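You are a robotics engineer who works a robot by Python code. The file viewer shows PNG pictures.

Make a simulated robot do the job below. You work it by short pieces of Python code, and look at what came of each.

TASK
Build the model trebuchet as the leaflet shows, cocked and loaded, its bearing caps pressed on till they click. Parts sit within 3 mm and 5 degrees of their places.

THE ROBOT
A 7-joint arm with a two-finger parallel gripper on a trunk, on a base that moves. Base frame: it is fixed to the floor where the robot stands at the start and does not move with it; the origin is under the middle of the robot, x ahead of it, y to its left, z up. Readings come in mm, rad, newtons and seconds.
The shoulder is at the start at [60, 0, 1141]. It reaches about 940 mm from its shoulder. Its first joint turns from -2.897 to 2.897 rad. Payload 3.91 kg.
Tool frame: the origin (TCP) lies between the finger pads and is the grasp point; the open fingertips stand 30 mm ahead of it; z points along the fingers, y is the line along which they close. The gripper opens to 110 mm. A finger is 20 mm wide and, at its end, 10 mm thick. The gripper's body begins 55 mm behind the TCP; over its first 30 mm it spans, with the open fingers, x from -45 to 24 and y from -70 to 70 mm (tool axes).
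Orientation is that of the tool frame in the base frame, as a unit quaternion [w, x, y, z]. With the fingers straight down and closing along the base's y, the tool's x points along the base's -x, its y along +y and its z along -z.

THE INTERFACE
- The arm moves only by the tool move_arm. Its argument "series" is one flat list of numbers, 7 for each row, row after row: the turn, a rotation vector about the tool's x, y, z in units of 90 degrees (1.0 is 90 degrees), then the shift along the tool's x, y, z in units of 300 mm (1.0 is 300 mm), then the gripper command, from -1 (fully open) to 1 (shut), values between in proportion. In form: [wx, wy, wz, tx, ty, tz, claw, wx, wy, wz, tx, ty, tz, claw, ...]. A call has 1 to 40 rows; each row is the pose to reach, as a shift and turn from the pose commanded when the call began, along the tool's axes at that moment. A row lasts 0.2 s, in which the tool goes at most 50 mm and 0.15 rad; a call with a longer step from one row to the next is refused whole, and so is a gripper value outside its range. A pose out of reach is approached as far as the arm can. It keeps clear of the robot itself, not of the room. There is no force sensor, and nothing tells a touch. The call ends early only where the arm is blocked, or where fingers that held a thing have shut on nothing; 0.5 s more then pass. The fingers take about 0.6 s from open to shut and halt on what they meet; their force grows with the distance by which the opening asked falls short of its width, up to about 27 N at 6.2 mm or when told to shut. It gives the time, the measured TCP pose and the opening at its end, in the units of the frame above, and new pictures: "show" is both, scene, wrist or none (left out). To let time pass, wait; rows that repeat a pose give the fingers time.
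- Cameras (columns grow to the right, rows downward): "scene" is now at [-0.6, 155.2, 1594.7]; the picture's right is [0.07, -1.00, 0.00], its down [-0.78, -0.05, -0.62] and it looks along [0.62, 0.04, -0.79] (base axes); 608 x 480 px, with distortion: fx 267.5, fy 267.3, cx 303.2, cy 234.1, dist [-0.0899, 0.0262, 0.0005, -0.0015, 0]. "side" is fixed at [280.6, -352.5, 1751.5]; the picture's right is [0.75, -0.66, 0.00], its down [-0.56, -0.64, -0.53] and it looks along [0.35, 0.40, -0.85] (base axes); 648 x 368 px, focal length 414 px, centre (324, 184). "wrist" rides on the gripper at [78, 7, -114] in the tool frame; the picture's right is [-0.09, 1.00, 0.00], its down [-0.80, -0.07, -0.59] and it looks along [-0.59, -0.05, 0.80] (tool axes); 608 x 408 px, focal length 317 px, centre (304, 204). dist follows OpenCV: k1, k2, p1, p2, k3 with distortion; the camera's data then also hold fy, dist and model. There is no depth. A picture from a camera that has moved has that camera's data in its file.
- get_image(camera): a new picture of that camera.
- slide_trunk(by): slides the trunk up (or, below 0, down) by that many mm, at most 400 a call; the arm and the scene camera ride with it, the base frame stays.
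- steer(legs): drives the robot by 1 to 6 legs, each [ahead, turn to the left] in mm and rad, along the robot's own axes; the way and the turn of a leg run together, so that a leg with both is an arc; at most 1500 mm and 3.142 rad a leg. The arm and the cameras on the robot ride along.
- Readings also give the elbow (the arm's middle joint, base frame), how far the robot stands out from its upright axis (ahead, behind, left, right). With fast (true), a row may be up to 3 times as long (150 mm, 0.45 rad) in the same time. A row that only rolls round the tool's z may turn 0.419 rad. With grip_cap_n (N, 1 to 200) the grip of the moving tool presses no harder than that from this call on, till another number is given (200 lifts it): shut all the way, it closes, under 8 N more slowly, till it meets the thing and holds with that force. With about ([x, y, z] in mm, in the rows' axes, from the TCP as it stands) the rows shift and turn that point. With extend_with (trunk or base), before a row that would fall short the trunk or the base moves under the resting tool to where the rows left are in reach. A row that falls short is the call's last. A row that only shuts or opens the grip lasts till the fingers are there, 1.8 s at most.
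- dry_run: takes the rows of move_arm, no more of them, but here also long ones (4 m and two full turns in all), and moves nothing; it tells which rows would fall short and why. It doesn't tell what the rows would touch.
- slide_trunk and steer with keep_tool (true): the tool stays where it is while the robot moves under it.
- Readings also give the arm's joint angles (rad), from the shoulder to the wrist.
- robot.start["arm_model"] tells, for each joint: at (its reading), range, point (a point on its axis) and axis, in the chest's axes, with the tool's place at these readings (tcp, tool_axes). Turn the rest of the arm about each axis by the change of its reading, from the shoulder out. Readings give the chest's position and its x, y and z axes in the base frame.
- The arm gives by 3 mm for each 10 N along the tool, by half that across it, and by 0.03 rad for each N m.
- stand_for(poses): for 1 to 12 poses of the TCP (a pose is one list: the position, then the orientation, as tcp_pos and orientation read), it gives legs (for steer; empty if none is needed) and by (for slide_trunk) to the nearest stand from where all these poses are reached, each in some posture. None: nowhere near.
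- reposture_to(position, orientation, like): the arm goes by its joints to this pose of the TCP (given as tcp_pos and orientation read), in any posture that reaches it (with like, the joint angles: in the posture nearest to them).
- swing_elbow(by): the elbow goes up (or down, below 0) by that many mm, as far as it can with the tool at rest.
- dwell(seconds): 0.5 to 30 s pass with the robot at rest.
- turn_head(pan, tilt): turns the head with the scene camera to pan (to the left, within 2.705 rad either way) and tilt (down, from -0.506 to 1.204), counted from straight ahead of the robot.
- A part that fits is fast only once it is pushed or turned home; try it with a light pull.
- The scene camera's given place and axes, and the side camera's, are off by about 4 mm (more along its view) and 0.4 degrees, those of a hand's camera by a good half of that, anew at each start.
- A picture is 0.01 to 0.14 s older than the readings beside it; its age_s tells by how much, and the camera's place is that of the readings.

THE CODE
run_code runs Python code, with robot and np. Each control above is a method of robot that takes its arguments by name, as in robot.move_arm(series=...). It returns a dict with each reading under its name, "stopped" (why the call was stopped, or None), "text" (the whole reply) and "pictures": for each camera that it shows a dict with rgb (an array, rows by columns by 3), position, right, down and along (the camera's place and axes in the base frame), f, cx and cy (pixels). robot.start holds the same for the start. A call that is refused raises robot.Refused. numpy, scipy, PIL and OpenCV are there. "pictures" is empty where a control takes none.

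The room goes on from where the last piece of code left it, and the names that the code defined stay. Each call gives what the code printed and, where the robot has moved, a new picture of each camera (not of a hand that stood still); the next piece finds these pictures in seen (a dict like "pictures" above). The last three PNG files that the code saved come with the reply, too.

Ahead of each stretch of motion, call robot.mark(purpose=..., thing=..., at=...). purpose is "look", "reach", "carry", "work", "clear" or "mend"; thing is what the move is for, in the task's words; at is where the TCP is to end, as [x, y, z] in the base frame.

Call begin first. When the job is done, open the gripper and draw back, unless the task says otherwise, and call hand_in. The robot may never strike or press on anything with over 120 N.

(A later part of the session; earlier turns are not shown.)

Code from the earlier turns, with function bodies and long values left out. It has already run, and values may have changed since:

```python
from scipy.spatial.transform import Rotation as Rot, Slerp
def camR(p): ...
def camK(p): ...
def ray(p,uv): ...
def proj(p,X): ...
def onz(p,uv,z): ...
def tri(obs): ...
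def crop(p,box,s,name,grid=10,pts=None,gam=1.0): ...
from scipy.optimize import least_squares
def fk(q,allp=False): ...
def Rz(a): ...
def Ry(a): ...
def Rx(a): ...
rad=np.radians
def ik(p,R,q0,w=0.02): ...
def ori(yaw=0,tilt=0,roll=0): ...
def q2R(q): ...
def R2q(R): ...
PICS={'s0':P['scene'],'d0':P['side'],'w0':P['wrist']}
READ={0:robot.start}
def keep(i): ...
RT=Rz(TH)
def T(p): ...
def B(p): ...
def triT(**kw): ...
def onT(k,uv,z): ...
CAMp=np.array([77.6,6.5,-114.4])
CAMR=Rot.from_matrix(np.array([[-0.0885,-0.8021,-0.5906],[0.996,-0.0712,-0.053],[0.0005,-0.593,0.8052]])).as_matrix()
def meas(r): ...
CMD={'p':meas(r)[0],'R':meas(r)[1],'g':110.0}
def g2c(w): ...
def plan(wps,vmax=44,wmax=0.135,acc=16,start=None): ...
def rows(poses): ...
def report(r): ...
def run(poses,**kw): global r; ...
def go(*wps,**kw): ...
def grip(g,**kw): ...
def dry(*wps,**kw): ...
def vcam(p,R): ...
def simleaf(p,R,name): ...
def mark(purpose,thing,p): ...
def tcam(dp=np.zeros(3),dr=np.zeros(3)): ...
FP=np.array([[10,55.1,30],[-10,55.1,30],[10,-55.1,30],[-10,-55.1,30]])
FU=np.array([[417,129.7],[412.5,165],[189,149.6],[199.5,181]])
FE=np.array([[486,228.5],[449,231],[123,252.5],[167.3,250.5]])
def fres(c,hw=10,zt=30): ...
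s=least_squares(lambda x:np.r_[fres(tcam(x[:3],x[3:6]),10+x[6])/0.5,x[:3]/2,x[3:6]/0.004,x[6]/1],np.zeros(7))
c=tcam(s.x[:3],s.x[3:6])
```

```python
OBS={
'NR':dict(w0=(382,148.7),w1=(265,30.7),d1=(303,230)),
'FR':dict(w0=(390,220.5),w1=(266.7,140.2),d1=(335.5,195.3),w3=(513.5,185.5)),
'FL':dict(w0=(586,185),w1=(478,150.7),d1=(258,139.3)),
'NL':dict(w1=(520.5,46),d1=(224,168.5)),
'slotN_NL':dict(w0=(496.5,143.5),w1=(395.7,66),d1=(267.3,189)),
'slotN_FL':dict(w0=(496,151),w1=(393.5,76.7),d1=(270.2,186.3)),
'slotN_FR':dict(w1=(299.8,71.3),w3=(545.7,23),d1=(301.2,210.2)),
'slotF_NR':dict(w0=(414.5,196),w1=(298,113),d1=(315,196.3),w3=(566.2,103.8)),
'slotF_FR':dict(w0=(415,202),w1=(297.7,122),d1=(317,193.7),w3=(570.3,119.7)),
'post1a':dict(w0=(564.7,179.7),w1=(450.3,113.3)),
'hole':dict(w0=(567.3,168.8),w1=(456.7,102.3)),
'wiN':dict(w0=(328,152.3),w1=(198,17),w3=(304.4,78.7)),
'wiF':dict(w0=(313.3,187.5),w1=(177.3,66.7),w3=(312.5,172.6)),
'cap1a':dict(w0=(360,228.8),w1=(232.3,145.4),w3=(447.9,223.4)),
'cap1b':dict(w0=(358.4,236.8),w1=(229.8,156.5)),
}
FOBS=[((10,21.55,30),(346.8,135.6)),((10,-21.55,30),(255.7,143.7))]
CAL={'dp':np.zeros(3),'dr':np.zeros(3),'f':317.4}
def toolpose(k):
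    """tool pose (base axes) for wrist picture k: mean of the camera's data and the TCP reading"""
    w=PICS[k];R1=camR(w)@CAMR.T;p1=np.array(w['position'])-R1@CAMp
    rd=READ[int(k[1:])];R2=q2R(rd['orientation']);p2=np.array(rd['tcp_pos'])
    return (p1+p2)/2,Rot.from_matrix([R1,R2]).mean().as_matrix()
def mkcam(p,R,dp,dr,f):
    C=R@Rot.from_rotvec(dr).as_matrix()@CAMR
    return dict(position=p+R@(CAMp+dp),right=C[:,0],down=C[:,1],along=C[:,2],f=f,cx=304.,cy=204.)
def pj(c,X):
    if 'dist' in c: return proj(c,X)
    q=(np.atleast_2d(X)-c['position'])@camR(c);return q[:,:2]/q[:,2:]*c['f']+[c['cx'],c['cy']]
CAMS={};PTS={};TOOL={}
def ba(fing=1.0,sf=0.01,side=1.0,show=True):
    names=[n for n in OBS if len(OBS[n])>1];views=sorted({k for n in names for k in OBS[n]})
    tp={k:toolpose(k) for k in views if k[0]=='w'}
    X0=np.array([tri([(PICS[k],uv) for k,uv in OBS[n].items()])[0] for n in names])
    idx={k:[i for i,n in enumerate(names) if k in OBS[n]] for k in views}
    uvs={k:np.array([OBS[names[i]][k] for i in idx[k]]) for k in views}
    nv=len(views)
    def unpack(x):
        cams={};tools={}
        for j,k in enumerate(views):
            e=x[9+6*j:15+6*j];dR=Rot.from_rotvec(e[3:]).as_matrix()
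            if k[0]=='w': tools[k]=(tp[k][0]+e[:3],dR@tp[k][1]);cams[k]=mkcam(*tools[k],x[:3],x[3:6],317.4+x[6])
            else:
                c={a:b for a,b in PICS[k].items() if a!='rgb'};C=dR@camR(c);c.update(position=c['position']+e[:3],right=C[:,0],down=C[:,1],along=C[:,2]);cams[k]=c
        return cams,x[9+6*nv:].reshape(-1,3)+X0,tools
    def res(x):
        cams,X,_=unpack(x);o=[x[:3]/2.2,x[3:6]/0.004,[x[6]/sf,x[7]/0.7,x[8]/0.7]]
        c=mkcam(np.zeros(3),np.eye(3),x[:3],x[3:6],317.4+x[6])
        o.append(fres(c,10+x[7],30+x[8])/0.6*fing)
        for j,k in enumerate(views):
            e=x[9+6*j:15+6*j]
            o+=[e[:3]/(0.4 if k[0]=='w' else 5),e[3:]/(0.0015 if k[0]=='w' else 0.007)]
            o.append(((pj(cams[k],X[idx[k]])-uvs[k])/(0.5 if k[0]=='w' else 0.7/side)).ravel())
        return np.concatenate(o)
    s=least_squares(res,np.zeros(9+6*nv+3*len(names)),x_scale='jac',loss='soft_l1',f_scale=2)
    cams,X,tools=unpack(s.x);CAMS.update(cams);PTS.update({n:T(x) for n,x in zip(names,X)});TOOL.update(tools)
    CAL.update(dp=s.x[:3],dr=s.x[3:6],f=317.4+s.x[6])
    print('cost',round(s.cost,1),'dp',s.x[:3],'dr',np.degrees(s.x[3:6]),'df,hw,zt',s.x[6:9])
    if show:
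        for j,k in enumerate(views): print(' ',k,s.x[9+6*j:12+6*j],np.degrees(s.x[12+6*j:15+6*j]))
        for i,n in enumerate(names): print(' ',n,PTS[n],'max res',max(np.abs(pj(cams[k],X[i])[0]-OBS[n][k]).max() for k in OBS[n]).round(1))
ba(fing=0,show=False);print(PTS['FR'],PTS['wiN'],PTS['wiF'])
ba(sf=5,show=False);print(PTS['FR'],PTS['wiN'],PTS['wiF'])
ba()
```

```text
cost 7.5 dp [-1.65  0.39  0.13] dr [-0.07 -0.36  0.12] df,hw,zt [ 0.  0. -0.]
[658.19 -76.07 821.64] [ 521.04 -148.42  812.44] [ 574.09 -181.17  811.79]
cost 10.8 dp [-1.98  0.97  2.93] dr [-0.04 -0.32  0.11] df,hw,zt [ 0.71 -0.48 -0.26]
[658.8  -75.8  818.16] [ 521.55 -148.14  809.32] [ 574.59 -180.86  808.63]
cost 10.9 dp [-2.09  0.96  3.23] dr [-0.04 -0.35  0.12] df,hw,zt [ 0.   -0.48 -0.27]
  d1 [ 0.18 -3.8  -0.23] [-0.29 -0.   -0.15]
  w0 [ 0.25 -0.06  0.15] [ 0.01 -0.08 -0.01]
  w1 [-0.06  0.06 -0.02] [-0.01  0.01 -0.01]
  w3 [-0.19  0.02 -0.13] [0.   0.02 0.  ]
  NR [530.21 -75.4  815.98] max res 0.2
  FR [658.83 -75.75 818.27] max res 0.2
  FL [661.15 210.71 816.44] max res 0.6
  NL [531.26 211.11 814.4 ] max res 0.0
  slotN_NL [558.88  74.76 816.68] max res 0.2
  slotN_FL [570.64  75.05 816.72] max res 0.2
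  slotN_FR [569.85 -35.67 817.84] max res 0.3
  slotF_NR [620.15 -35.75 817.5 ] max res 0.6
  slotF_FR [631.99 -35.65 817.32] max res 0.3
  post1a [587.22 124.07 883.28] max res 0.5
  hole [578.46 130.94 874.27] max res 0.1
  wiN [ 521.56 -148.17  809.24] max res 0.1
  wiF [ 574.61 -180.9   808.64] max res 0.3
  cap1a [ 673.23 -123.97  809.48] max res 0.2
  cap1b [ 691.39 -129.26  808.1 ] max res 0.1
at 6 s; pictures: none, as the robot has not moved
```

```python
def cam(k):
    if k in CAMS: return CAMS[k]
    if k[0]=='w': return mkcam(*toolpose(k),CAL['dp'],CAL['dr'],CAL['f'])
    if k[0]=='d': return CAMS['d1']
    return PICS[k]
def triT(**kw):
    X,e=tri([(cam(k),v) for k,v in kw.items()]); return T(X),e
def onT(k,uv,z=None,u=None,v=None):
    o,d=ray(cam(k),uv);o=T(o);d=T(d)
    i,c=(2,z) if z is not None else (0,u) if u is not None else (1,v)
    return o+d*(c-o[i])/d[i]
def pT(k,X): return proj(cam(k),B(X))
def toolT(k):
    p,R=TOOL.get(k) or toolpose(k); return T(p),RT.T@R
def sync(k):
    p,R=toolT(k); print('sync',p-CMD['p'],np.degrees(Rot.from_matrix(R@CMD['R'].T).as_rotvec())); CMD.update(p=p,R=R)
print(onT('w3',(499.5,171),u=658.8),onT('w3',(499.5,171),v=-75.75))
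print('drum',onT('w3',(295.3,106),809),onT('w3',(319,103.5),809),onT('w3',(300.6,155.5),809),onT('w3',(321.6,154),809))
print('brk feet',[onT('w1',uv,816.5) for uv in [(407.5,77.6),(421,78.5),(406,83.3),(398.7,113),(411.5,113.7),(397.5,118)]])
print('post feet',[onT('w1',uv,816.5) for uv in [(425.5,107.3),(439.5,108),(424,112.5),(432.5,86),(446.5,86.5)]])
sync('w3')
go(dict(p=(548.1,-164.5,833),R=ori(-31.7),v=22))
grip(0)
```

```text
[658.8  -75.75 799.26] [658.81 -75.75 799.25]
drum [ 530.95 -161.99  809.  ] [ 538.23 -149.75  809.  ] [ 559.26 -179.49  809.  ] [ 566.67 -167.74  809.  ]
brk feet [array([570.93,  91.83, 816.5 ]), array([571.14, 108.06, 816.5 ]), array([577.5 ,  91.65, 816.5 ]), array([614.06,  91.29, 816.5 ]), array([614.15, 107.69, 816.5 ]), array([620.63,  91.27, 816.5 ])]
post feet [array([605.13, 123.09, 816.5 ]), array([605.13, 140.85, 816.5 ]), array([611.82, 123.06, 816.5 ]), array([579.02, 124.21, 816.5 ]), array([578.76, 141.2 , 816.5 ])]
sync [-1.62  0.98  0.43] [ 0.06  0.27 -0.03]
t 7.3 stop None | p [ 547.62 -164.41  832.1 ] err [-0.48  0.09 -0.9 ] rot err deg [-0.33 -0.24  0.03] | w 43.1 q [ 0.47  0.81 -0.14  2.18  0.59  0.18 -0.45] chest z 1140.5
t 7.9 stop None | p [ 549.58 -164.82  831.5 ] err [ 1.48 -0.32 -1.5 ] rot err deg [-0.33 -0.24  0.03] | w 12.5 q [ 0.47  0.81 -0.14  2.18  0.59  0.18 -0.45] chest z 1140.5
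at 8 s; pictures: scene, wrist, side
```

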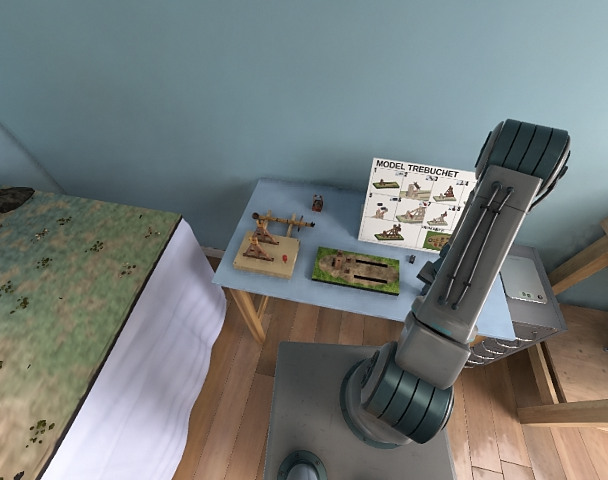

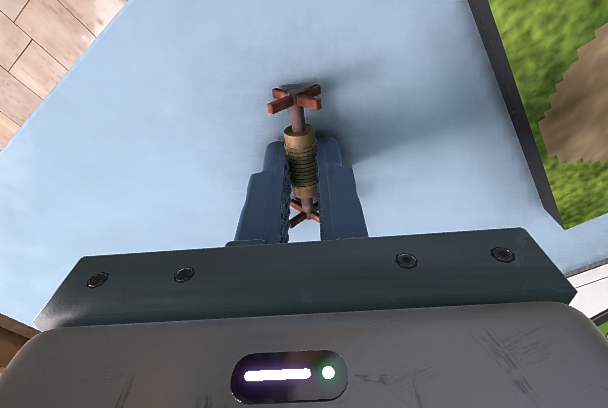

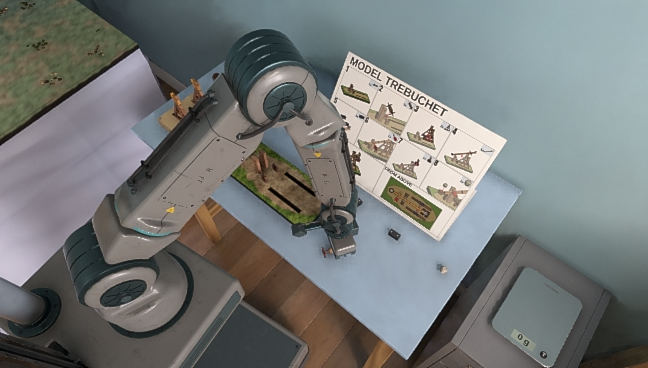

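```python
keep(4)
mark('carry','the windlass',(595.6,99.7,856))
go(dict(p=(548.1,-164.5,895),r=(40,60)),dict(p=(595.6,99,915),R=ori(0),r=(60,20)),dict(p=(595.6,99,888),v=20))
```

```text
t 10.3 stop None | p [597.03  98.74 885.5 ] err [ 1.43 -0.26 -2.5 ] rot err deg [ 0.1  -0.24  0.01] | w 12.5 q [-0.27  0.69 -0.23  2.15  0.46  0.33 -0.2 ] chest z 1140.7
at 10 s; pictures: scene, wrist, side
```

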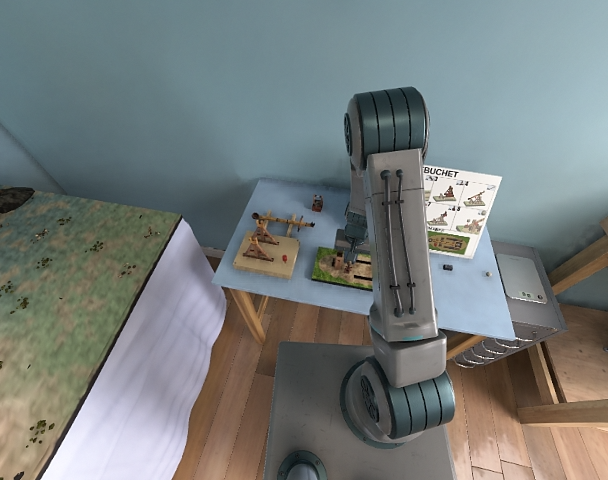

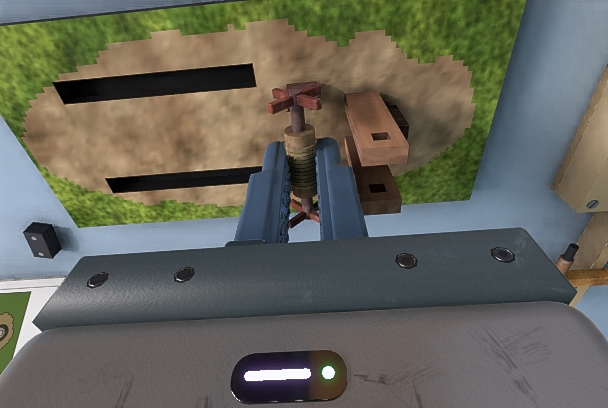

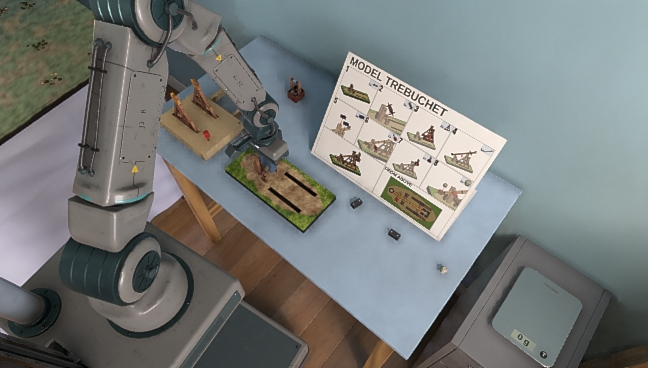

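```python
keep(5)
crop(PICS['w5'],(240,50,430,240),6,'a.png',gam=0.7)
crop(PICS['w5'],(10,50,280,270),5,'b.png',gam=0.8)
crop(PICS['w5'],(430,130,608,300),6,'c.png',gam=0.8)
```

```text
at 10 s; pictures: a.png, b.png, c.png
```

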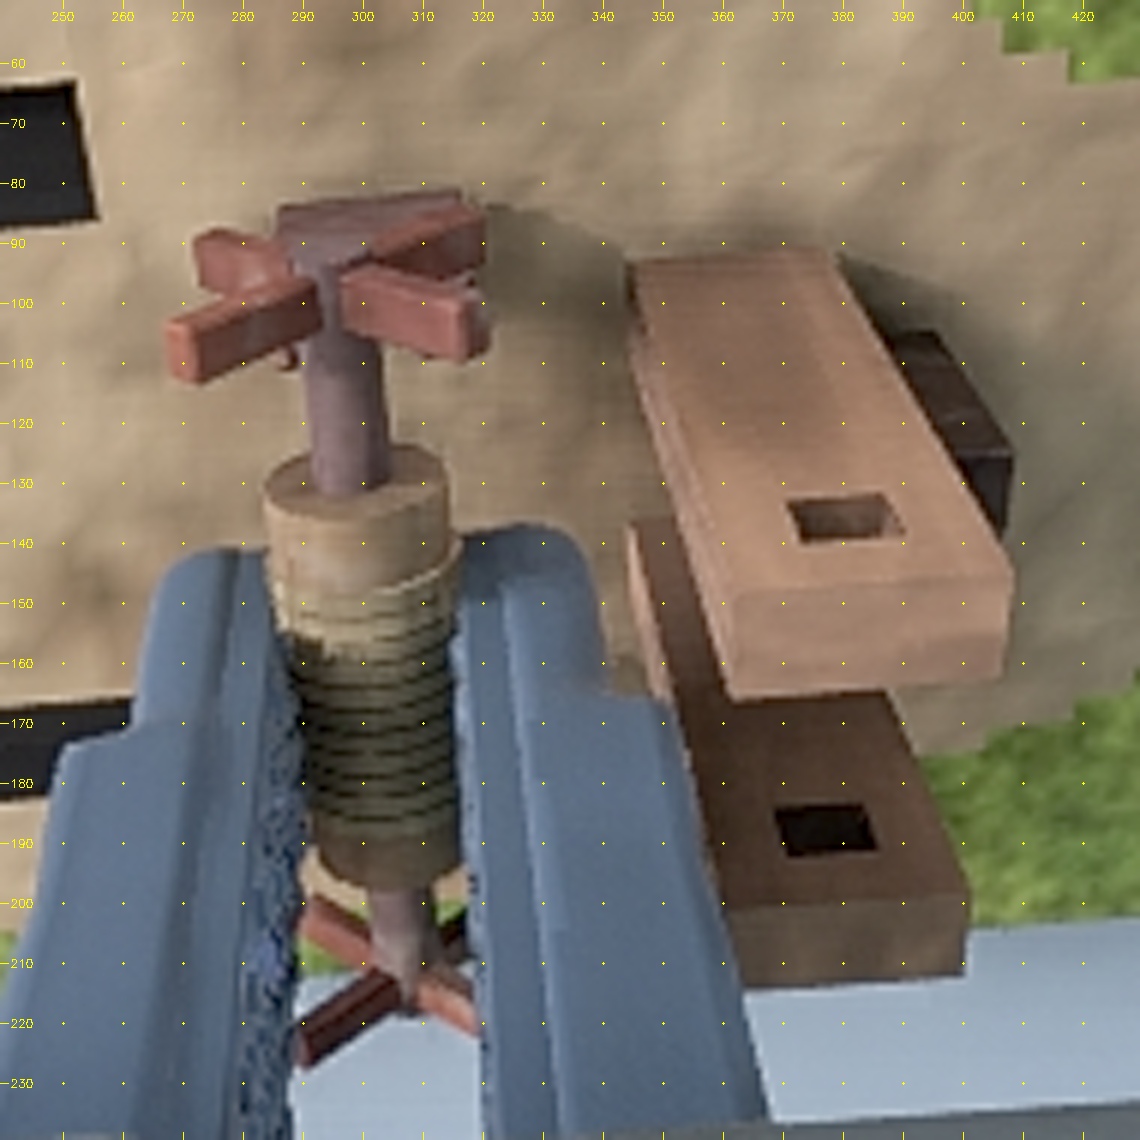

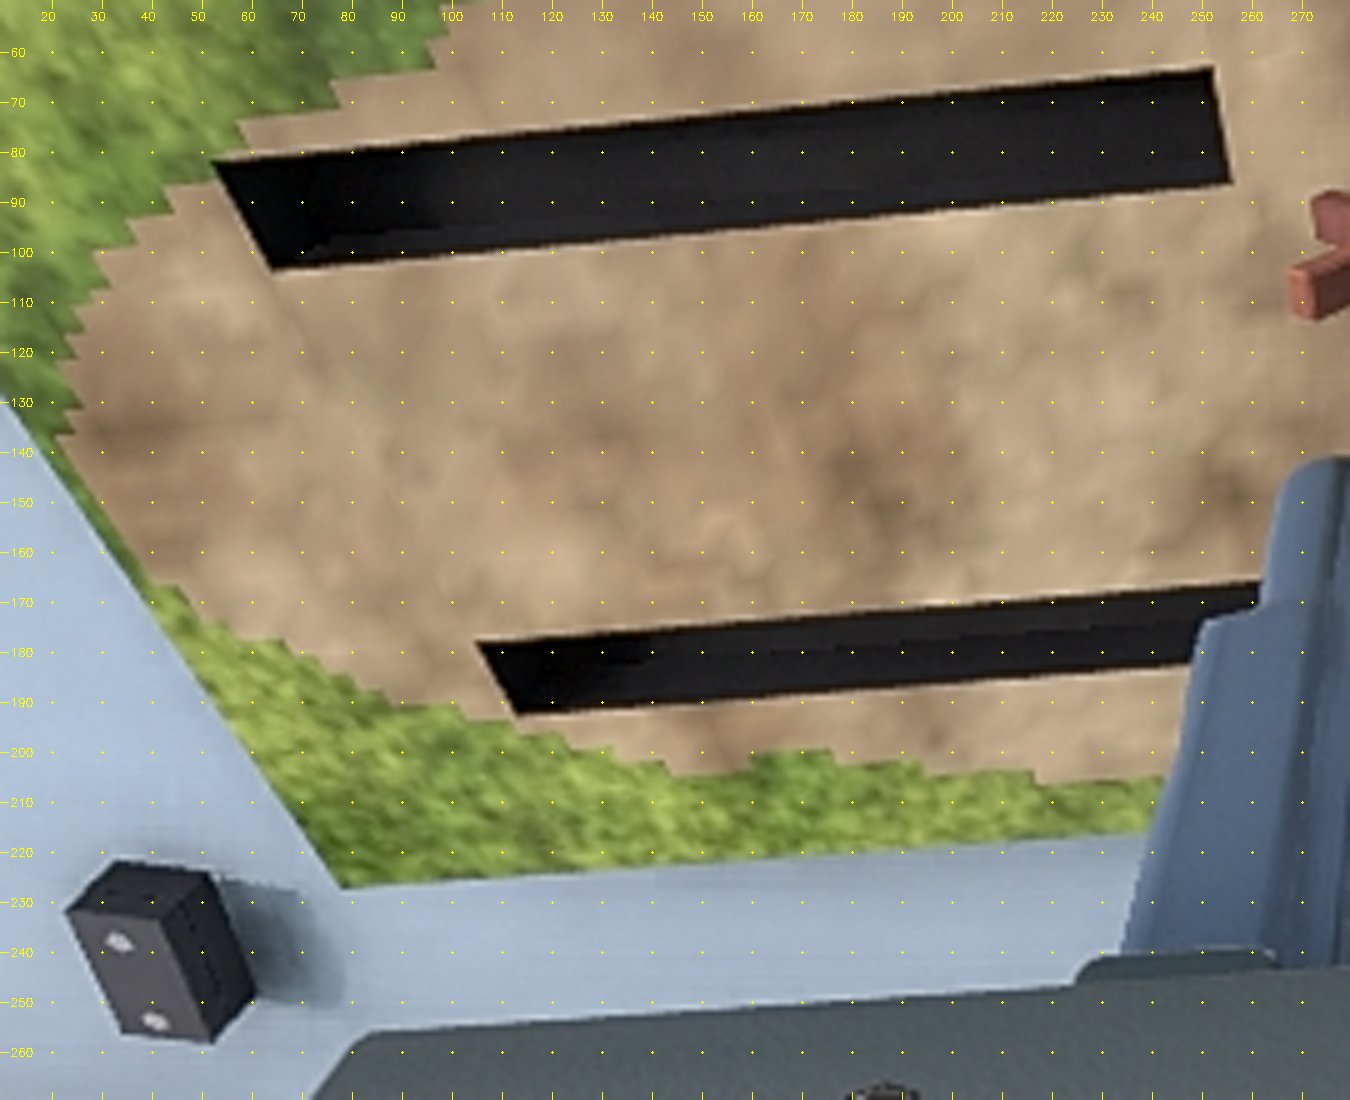

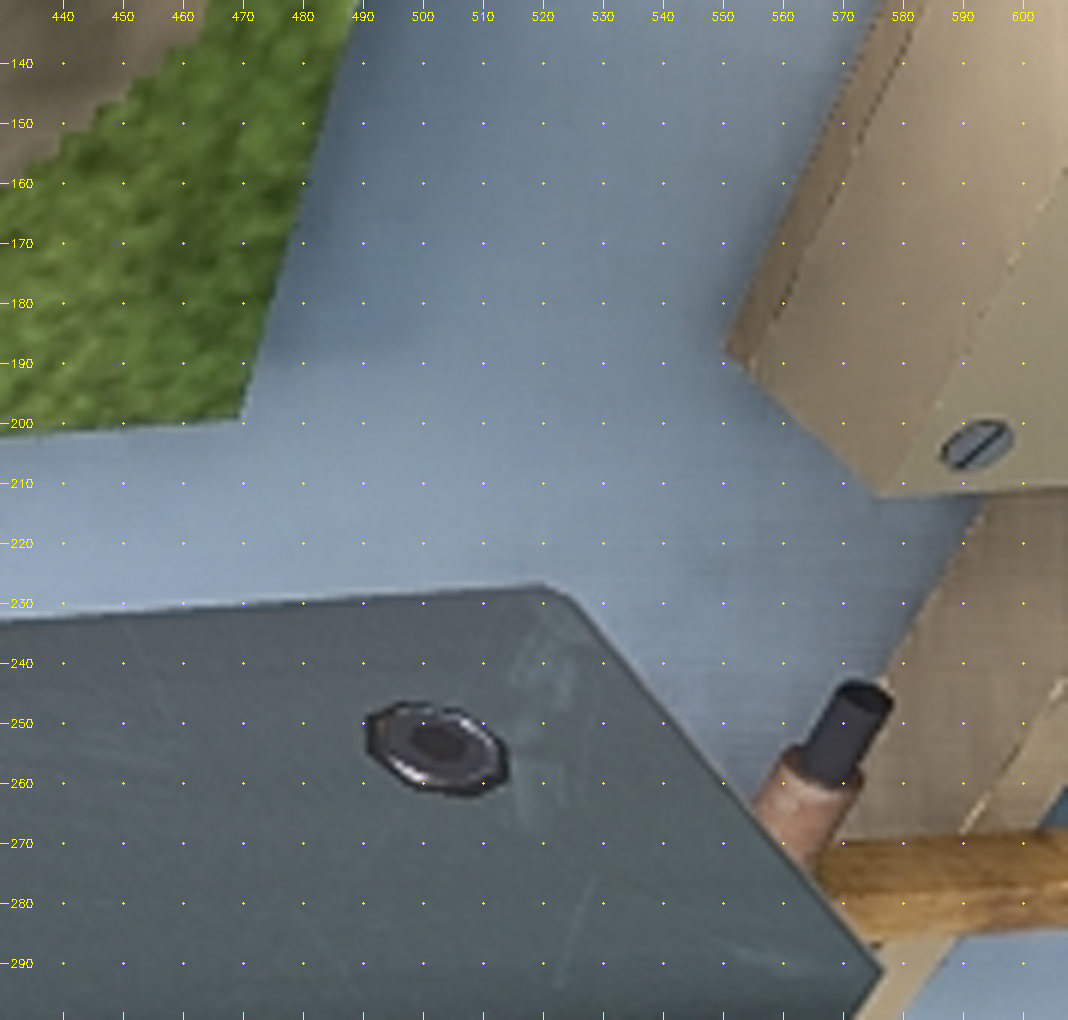

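```python
def add(k,**kw):
    for n,uv in kw.items(): OBS.setdefault(n,{})[k]=uv
add('w5',FR=(78,227.3),FL=(469.3,199.2),slotN_NL=(252,62.8),slotN_FL=(256,86.2),slotN_FR=(64,103.8),slotN_NR=(52,81.7),slotF_NR=(105,178),slotF_FR=(112.7,192.7),post1a=(361.2,166),hole=(380.3,135.8),cap1a=(33.5,237.9),cap1b=(40.7,253.7),
    brkNa=(285.5,83.7),brkNb=(316.2,80.8),hole2=(377,187.7),post1b=(406.3,162.2),post2b=(400.2,211.8),post2f=(343.8,136.5),post1c=(408.7,144.6),post1d=(360.7,148.4),post2c=(401.7,198.2),screw=(592.3,203.5))
add('w1',slotN_NR=(300.3,60.5),brkNa=(407.5,77.6),brkNb=(421.3,78.4),hole2=(448.8,125.7),post1b=(467.4,113.7),post2b=(458.5,136.6),post2f=(425.5,107.3),post1c=(470,106.6),post1d=(452.6,105.7),post2c=(460.8,129.7),screw=(535,159.5))
crop(PICS['w4'],(520,170,608,250),10,'a.png')
crop(PICS['w0'],(500,135,590,200),12,'b.png',grid=5)
crop(PICS['w1'],(500,25,608,250),5,'c.png')
ba()
p,R=toolT('w5');print(p,np.degrees(Rot.from_matrix(R@ori(0).T).as_rotvec()))
def tc(): return mkcam(np.zeros(3),np.eye(3),CAL['dp'],CAL['dr'],CAL['f'])
def onTool(uv,x=None,y=None,z=None):
    o,d=ray(tc(),uv);i,c=(2,z) if z is not None else (0,x) if x is not None else (1,y)
    return o+d*(c-o[i])/d[i]
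for z in (22,23,24):
    a,b=onTool((294.2,98.3),z=z),onTool((307.5,212),z=z);print(a,b,np.linalg.norm(a-b),p+R@a,p+R@b)
print(np.linalg.norm(PTS['wiN']-PTS['wiF']))
```

```text
cost 16.5 dp [-1.99  0.99  3.34] dr [-0.07 -0.4   0.17] df,hw,zt [-0.   -0.47 -0.28]
  d1 [ 0.31 -3.65  0.01] [-0.29 -0.02 -0.16]
  w0 [ 0.23 -0.01  0.15] [ 0.02 -0.08 -0.02]
  w1 [0.02 0.06 0.12] [-0.02 -0.01 -0.01]
  w3 [-0.05  0.09 -0.11] [ 0.01  0.01 -0.01]
  w5 [-0.21 -0.13 -0.16] [ 0.02  0.01 -0.01]
  NR [530.61 -75.25 815.97] max res 0.2
  FR [660.17 -75.56 817.34] max res 0.4
  FL [660.42 208.84 818.73] max res 1.0
  NL [531.98 211.76 813.86] max res 0.0
  slotN_NL [559.16  74.92 816.81] max res 0.3
  slotN_FL [571.06  74.97 817.38] max res 0.3
  slotN_FR [570.56 -35.37 817.29] max res 0.3
  slotF_NR [620.76 -35.6  817.22] max res 0.6
  slotF_FR [632.42 -35.65 817.42] max res 0.3
  post1a [586.7  122.88 885.27] max res 0.5
  hole [580.27 132.53 872.62] max res 0.7
  wiN [ 521.87 -148.07  809.13] max res 0.1
  wiF [ 574.93 -180.87  808.56] max res 0.3
  cap1a [ 673.45 -124.01  809.78] max res 0.2
  cap1b [ 691.11 -129.12  809.49] max res 0.2
  slotN_NR [558.52 -35.44 817.12] max res 0.2
  brkNa [570.96  91.38 818.5 ] max res 0.0
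  brkNb [571.24 108.18 817.62] max res 0.1
  hole2 [605.98 132.15 873.57] max res 0.5
  post1b [586.72 140.8  885.12] max res 0.1
  post2b [613.14 141.05 883.88] max res 0.0
  post2f [605.14 122.56 818.41] max res 0.0
  post1c [579.42 141.2  884.3 ] max res 0.1
  post1d [579.07 122.61 884.79] max res 0.2
  post2c [605.16 140.86 884.27] max res 0.2
  screw [666.62 288.62 825.51] max res 0.1
[596.3   98.16 885.52] [ 0.17 -0.29  0.  ]
[32.03 -0.45 22.  ] [-28.88  -0.04  22.  ] 60.91538288413226 [564.38  97.77 863.36] [625.29  98.18 863.67]
[31.7  -0.51 23.  ] [-29.67  -0.1   23.  ] 61.373175305322036 [564.71  97.72 862.36] [626.08  98.13 862.67]
[31.38 -0.57 24.  ] [-30.45  -0.16  24.  ] 61.83096772651183 [565.04  97.66 861.36] [626.87  98.07 861.68]
62.381754113487816
at 10 s; pictures: a.png, b.png, c.png
```

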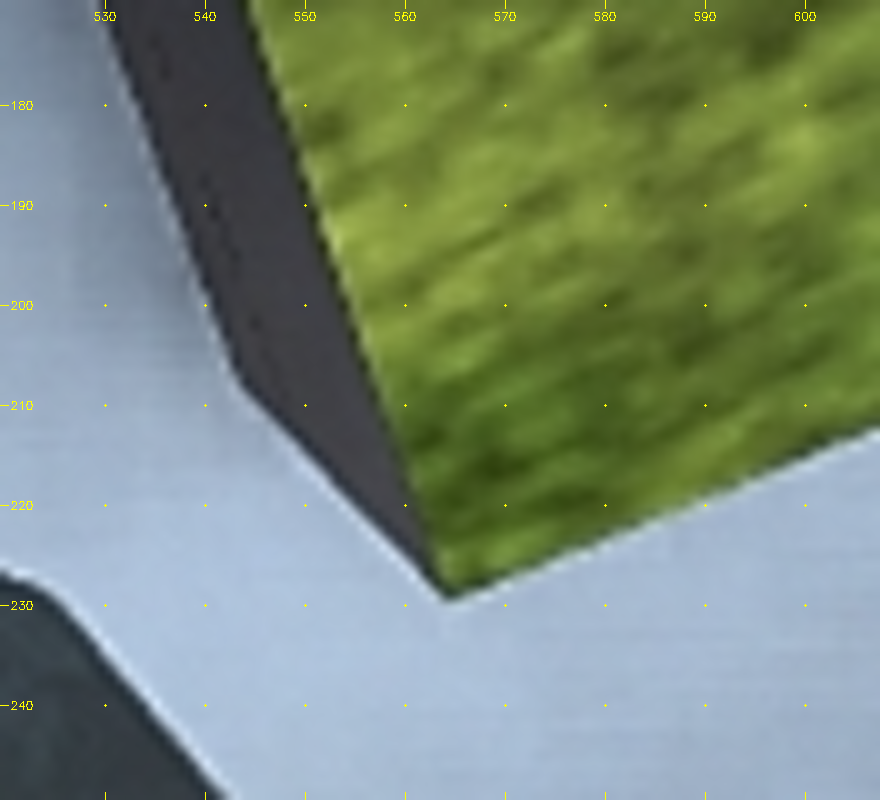

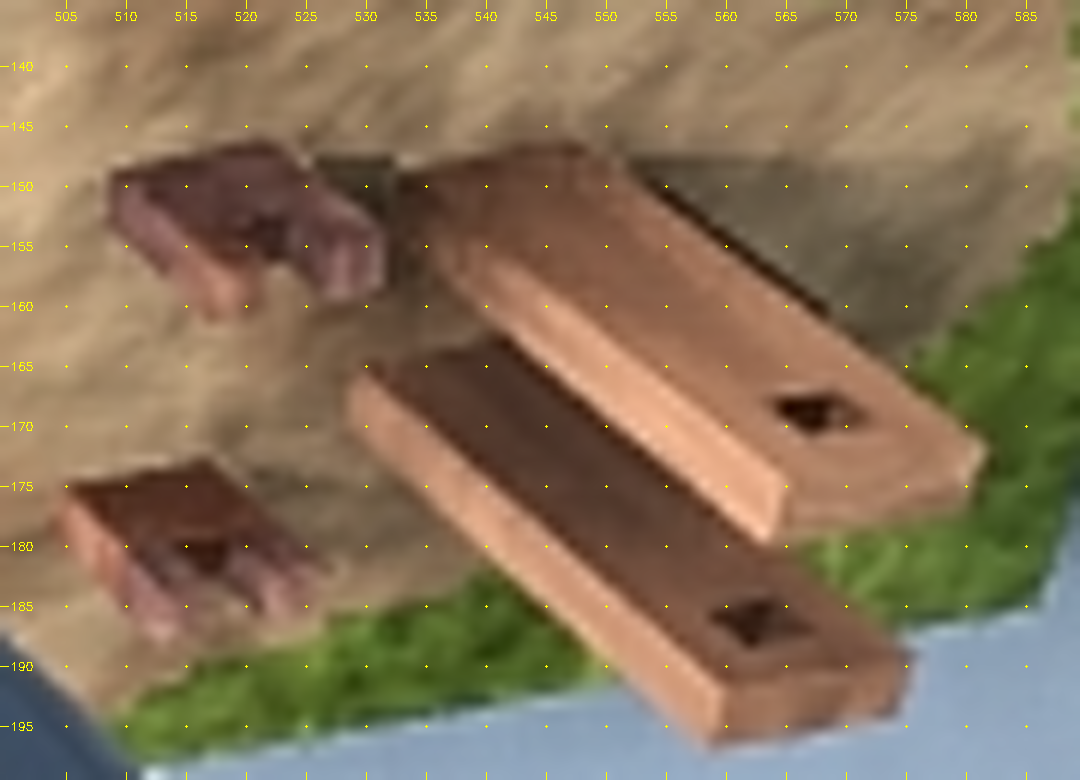

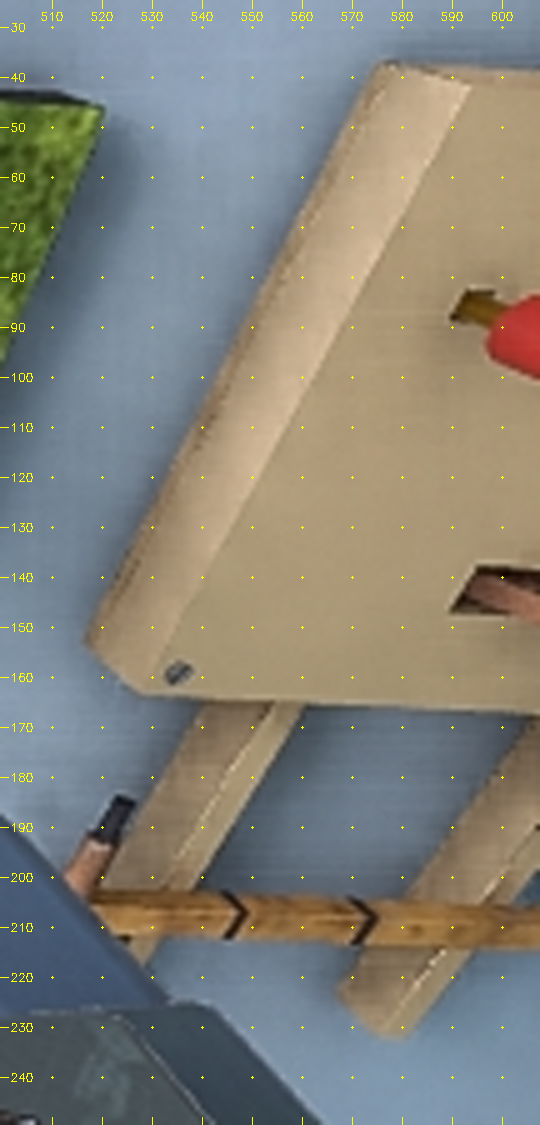

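```python
print(onT('w0',(521,152.3),u=571.1),onT('w1',(417.5,81.5),u=571.1),onT('w0',(516,179.3),u=614.2),onT('w1',(408,118),u=614.2))
print(onT('w0',(517.3,161.3),u=577.5),onT('w0',(513,187.7),u=620.6),onT('w1',(403,125.7),u=620.6))
print('hole',[onT('w5',uv,u=579.2) for uv in [(370.3,132.8),(387.3,131.4),(390.3,138.9),(372.8,140.2)]])
print('hole2',[onT('w5',uv,u=605.2) for uv in [(368.5,184),(383.4,183),(385.7,191.2),(370.7,192.3)]])
```

```text
[571.1   99.38 832.03] [571.1   99.28 832.46] [614.2   99.18 832.13] [614.2   98.81 833.25]
[577.5   91.   841.34] [620.6   91.63 841.13] [620.6   91.84 842.37]
hole [array([579.2 , 128.6 , 871.33]), array([579.2 , 135.69, 871.41]), array([579.2 , 135.37, 878.54]), array([579.2 , 128.4 , 878.36])]
hole2 [array([605.2 , 128.64, 871.28]), array([605.2 , 135.58, 871.42]), array([605.2 , 135.25, 878.13]), array([605.2 , 128.5 , 878.09])]
at 10 s; pictures: none, as the robot has not moved
```

```python
p0=CMD['p'].copy()
go(dict(p=p0+[0,1.7,-8],R=Rz(rad(-0.5))@CMD['R'],r=4,v=10),dict(p=p0+[0,1.7,-26.2],v=8))
```

```text
t 11.5 stop None | p [596.23 100.08 860.1 ] err [ 0.63 -0.62 -1.7 ] rot err deg [ 0.2  -0.36 -0.06] | w 12.5 q [-0.24  0.76 -0.19  2.14  0.48  0.28 -0.21] chest z 1140.7
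at 12 s; pictures: scene, wrist, side
```

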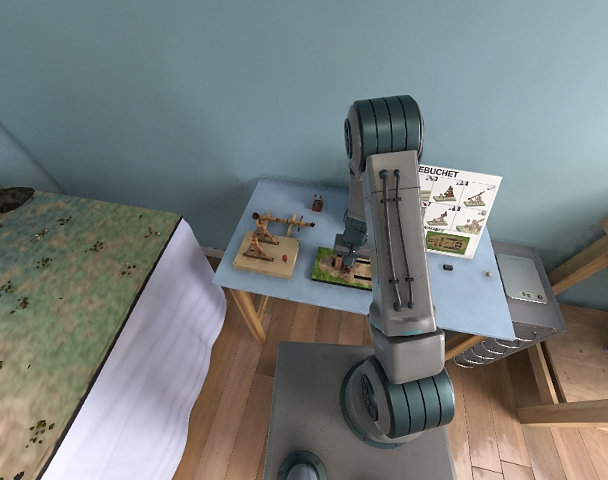

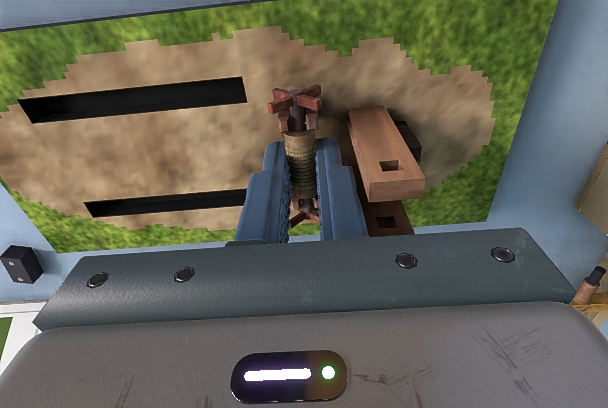

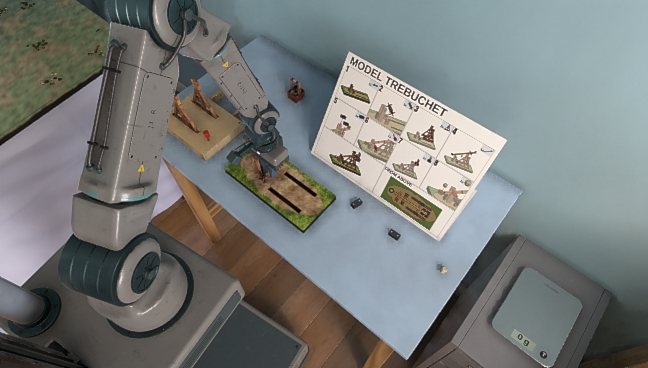

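```python
keep(6)
crop(PICS['w6'],(250,70,440,245),6,'a.png',gam=0.65)
crop(PICS['d6'],(155,65,250,165),11,'b.png',grid=5,gam=0.8)
crop(PICS['s6'],(225,190,335,290),10,'c.png',grid=5,gam=0.8)
```

```text
at 12 s; pictures: a.png, b.png, c.png
```

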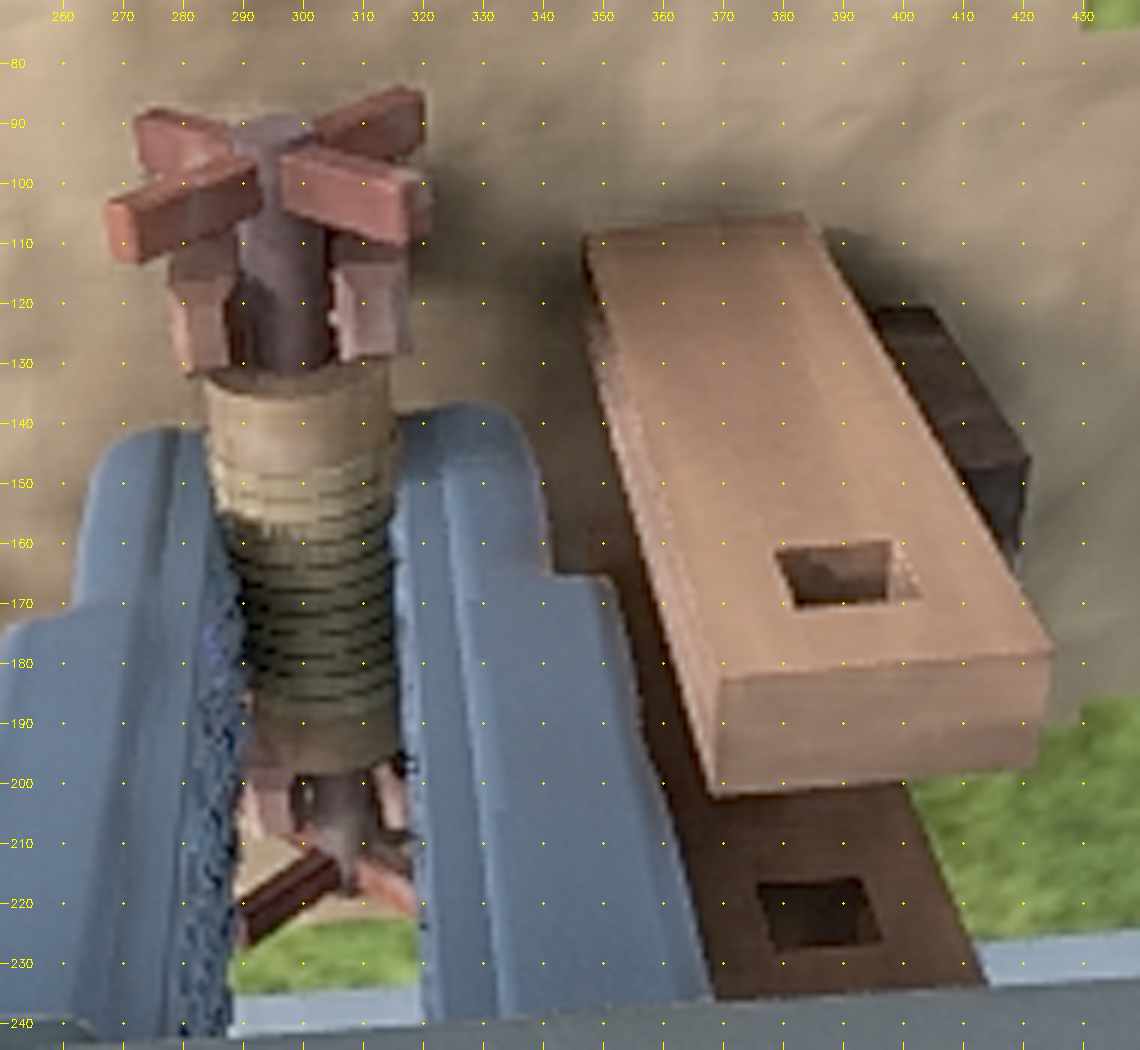

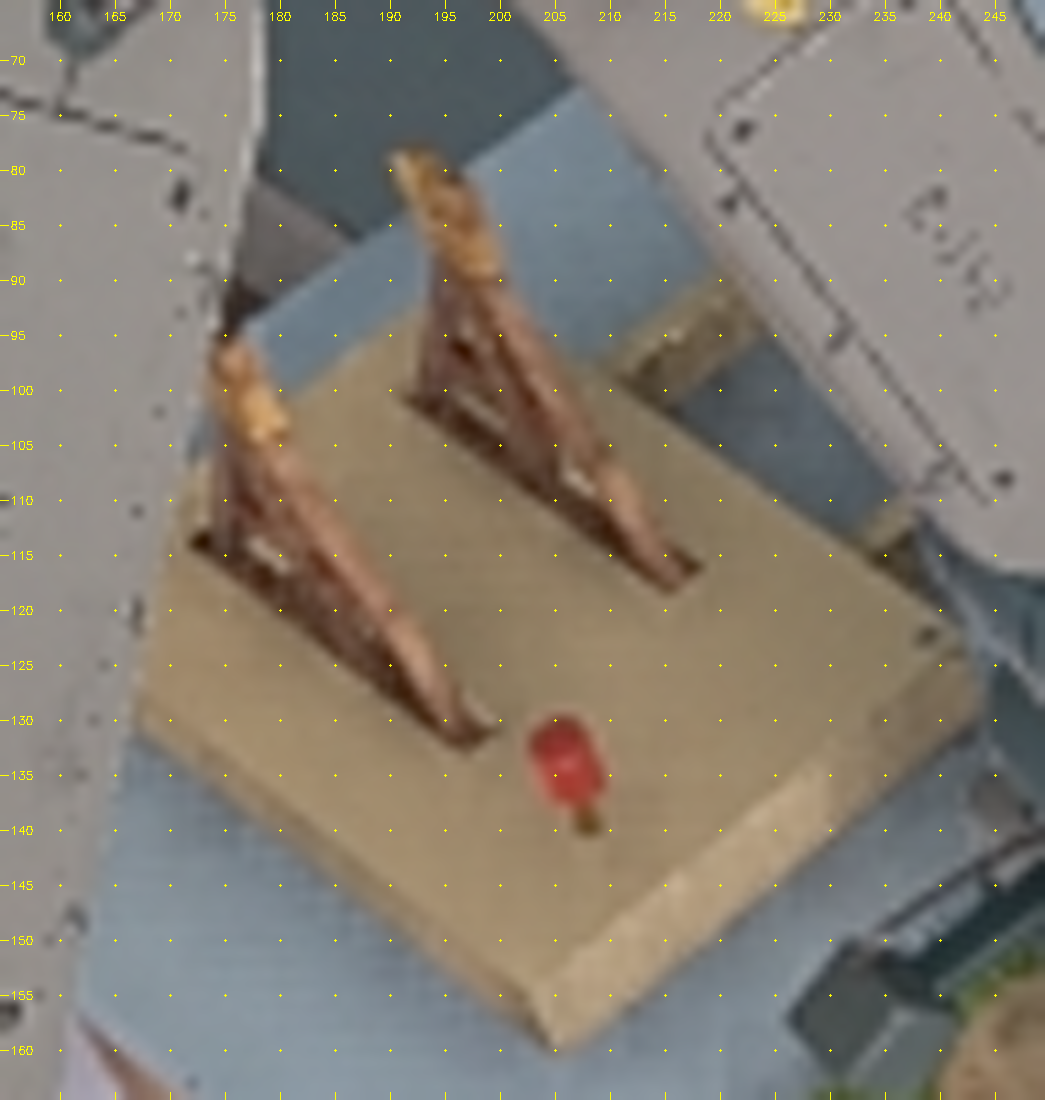

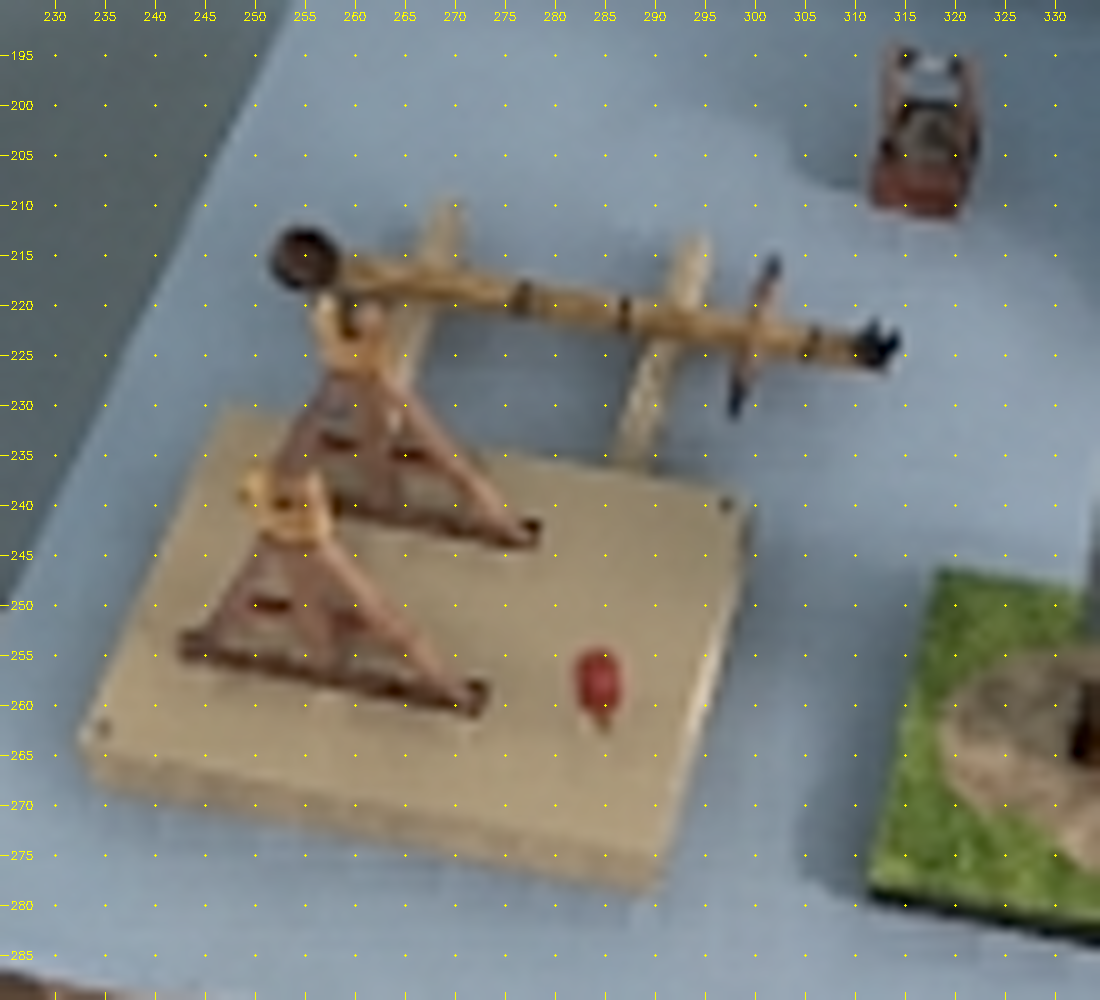

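```python
add('w6',post1a=(367.8,202.2),post1b=(422.3,197.5),post1c=(425.5,177.8),post1d=(368.3,182.3),hole=(390.5,165),hole2=(386,221.5))
add('w4',FR=(564.2,229.8))
OBS['hole']['w0']=(567.8,168.8);OBS['hole']['w1']=(457.3,102.5);OBS['post1a']['w0']=(563.7,180)
add('d1',screw=(239,122.2),screw2=(159.7,118),pinfoot=(208,139.7),rk2R=(217,117.3))
add('s6',screw=(297.3,240),screw2=(234.8,262.4),FL=(317.8,246),NL=(311.2,278),pinfoot=(284.9,262),rk2R=(278.4,242.8))
add('w1',pinfoot=(594,85.5),rk2R=(592.3,142.3))
PICS['s6b']=PICS['s2']
crop(PICS['s2'],(380,240,465,315),10,'a.png',grid=5,gam=0.8)
ba()
print('rack slots',[onT('s6',uv,825.5) for uv in [(242.5,253.7),(273.3,259.4),(278.4,242.8)]],[onT('d1',uv,825.5) for uv in [(173,112.7),(198.5,132),(192.3,99.7),(217,117.3)]])
print('tops',triT(s6=(252.5,237.5),d1=(173,93.5)),triT(s6=(259.3,220.5),d1=(193.8,80.3)))
```

```text
cost 18.1 dp [-1.95  0.93  3.29] dr [-0.06 -0.41  0.12] df,hw,zt [-0.   -0.47 -0.31]
  d1 [ 0.38 -2.96 -0.39] [-0.32 -0.02 -0.18]
  s6 [-1.5  -2.27 -1.16] [-0.24  0.22 -0.12]
  w0 [ 0.18 -0.06  0.2 ] [ 0.01 -0.08 -0.01]
  w1 [0.01 0.01 0.13] [-0.01 -0.   -0.01]
  w3 [ 0.03  0.01 -0.12] [ 0.    0.   -0.02]
  w4 [-0.13  0.25 -0.04] [-0.    0.    0.03]
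  w5 [-0.4   0.05 -0.19] [ 0.02 -0.   -0.01]
  w6 [ 0.3  -0.24  0.03] [ 0.    0.01 -0.  ]
  NR [530.65 -75.33 815.91] max res 0.2
  FR [660.42 -75.66 817.17] max res 0.4
  FL [661.   209.72 817.64] max res 1.0
  NL [531.55 210.64 815.49] max res 0.1
  slotN_NL [559.12  74.99 816.52] max res 0.3
  slotN_FL [571.03  75.05 817.09] max res 0.3
  slotN_FR [570.6  -35.41 817.14] max res 0.3
  slotF_NR [620.85 -35.6  817.07] max res 0.6
  slotF_FR [632.52 -35.65 817.27] max res 0.3
  post1a [587.21 123.1  884.11] max res 0.3
  hole [579.75 132.58 873.37] max res 0.4
  wiN [ 521.95 -148.22  809.06] max res 0.1
  wiF [ 575.05 -181.    808.53] max res 0.4
  cap1a [ 673.65 -124.05  809.68] max res 0.2
  cap1b [ 691.28 -129.08  809.46] max res 0.3
  slotN_NR [558.54 -35.52 816.91] max res 0.2
  brkNa [570.97  91.48 818.01] max res 0.1
  brkNb [571.26 108.33 817.06] max res 0.1
  hole2 [605.97 132.41 873.42] max res 0.6
  post1b [586.94 141.25 884.36] max res 0.1
  post2b [613.29 141.37 883.46] max res 0.0
  post2f [605.25 122.78 817.84] max res 0.0
  post1c [579.61 141.64 883.51] max res 0.1
  post1d [579.41 123.03 883.65] max res 0.3
  post2c [605.31 141.19 883.81] max res 0.2
  screw [665.96 288.3  826.  ] max res 0.3
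  screw2 [527.48 471.17 831.08] max res 0.1
  pinfoot [566.38 308.02 827.62] max res 0.3
  rk2R [636.97 349.28 827.62] max res 0.4
rack slots [array([569.23, 459.67, 825.5 ]), array([569.21, 349.06, 825.5 ]), array([640.24, 350.35, 825.5 ])] [array([567.5 , 463.04, 825.5 ]), array([567.47, 351.12, 825.5 ]), array([637.58, 458.98, 825.5 ]), array([638.25, 351.33, 825.5 ])]
tops (array([564.32, 403.72, 943.67]), [[-0.1, -0.8], [-0.1, 0.9]]) (array([635.76, 404.96, 939.17]), [[-0.0, -0.1], [-0.0, 0.1]])
at 12 s; pictures: a.png
```

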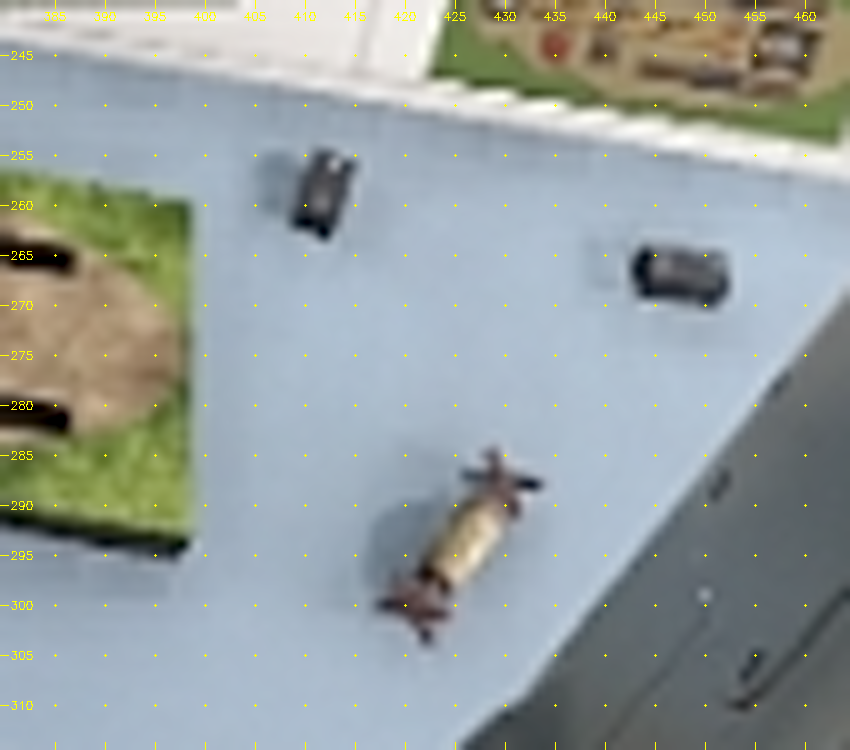

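```python
add('s6',FR=(398.8,259.5),NR=(399,293),slotF_FR=(387.3,264.2))
mark('clear','the windlass',CMD['p']+[0,0,70])
grip(20)
mark('reach','the far side frame',(637.5,404.5,940))
p0=CMD['p'].copy()
go(dict(p=p0+[0,0,30],v=20),dict(p=(p0[0],p0[1],975),r=(50,70)),dict(p=(637,400,1005),R=ori(90),g=40))
```

```text
t 12.4 stop None | p [594.74 100.3  860.5 ] err [-0.86 -0.4  -1.3 ] rot err deg [ 0.09 -0.35 -0.06] | w 19.5 q [-0.24  0.76 -0.18  2.14  0.48  0.28 -0.21] chest z 1140.7
t 16.3 stop None | p [ 635.67  397.84 1004.1 ] err [-1.33 -2.16 -0.9 ] rot err deg [-0.19 -0.31 -0.11] | w 38.4 q [-0.57  0.76  0.02  1.47 -0.02  0.92 -0.83] chest z 1140.2
at 16 s; pictures: scene, wrist, side
```

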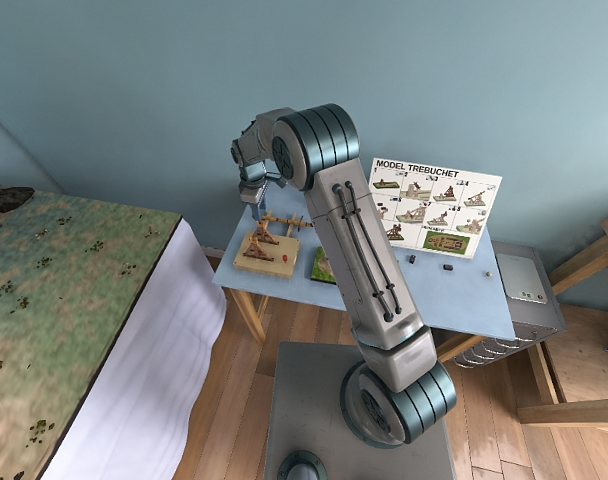

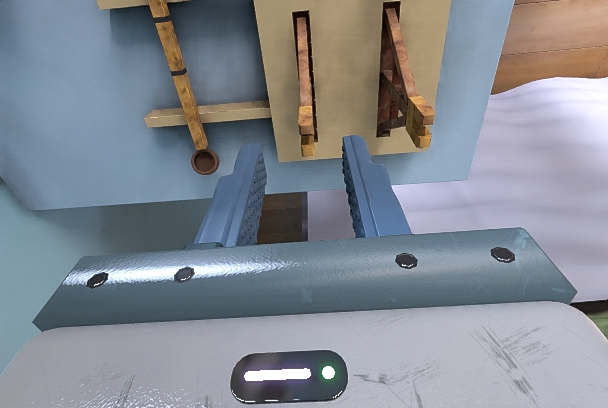

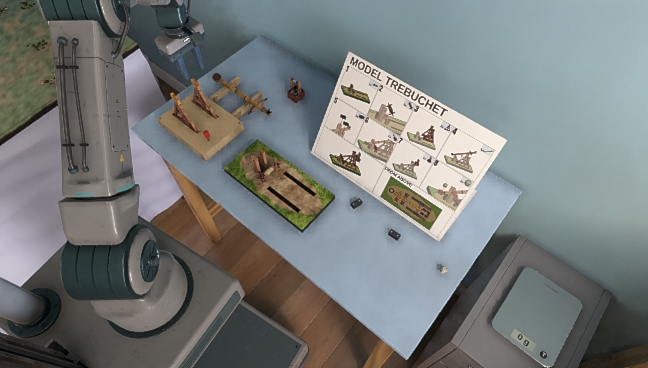

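```python
keep(7)
crop(PICS['w7'],(270,0,450,170),7,'a.png',gam=0.7)
crop(PICS['w7'],(90,0,280,185),6,'b.png',gam=0.7)
```

```text
at 16 s; pictures: a.png, b.png
```

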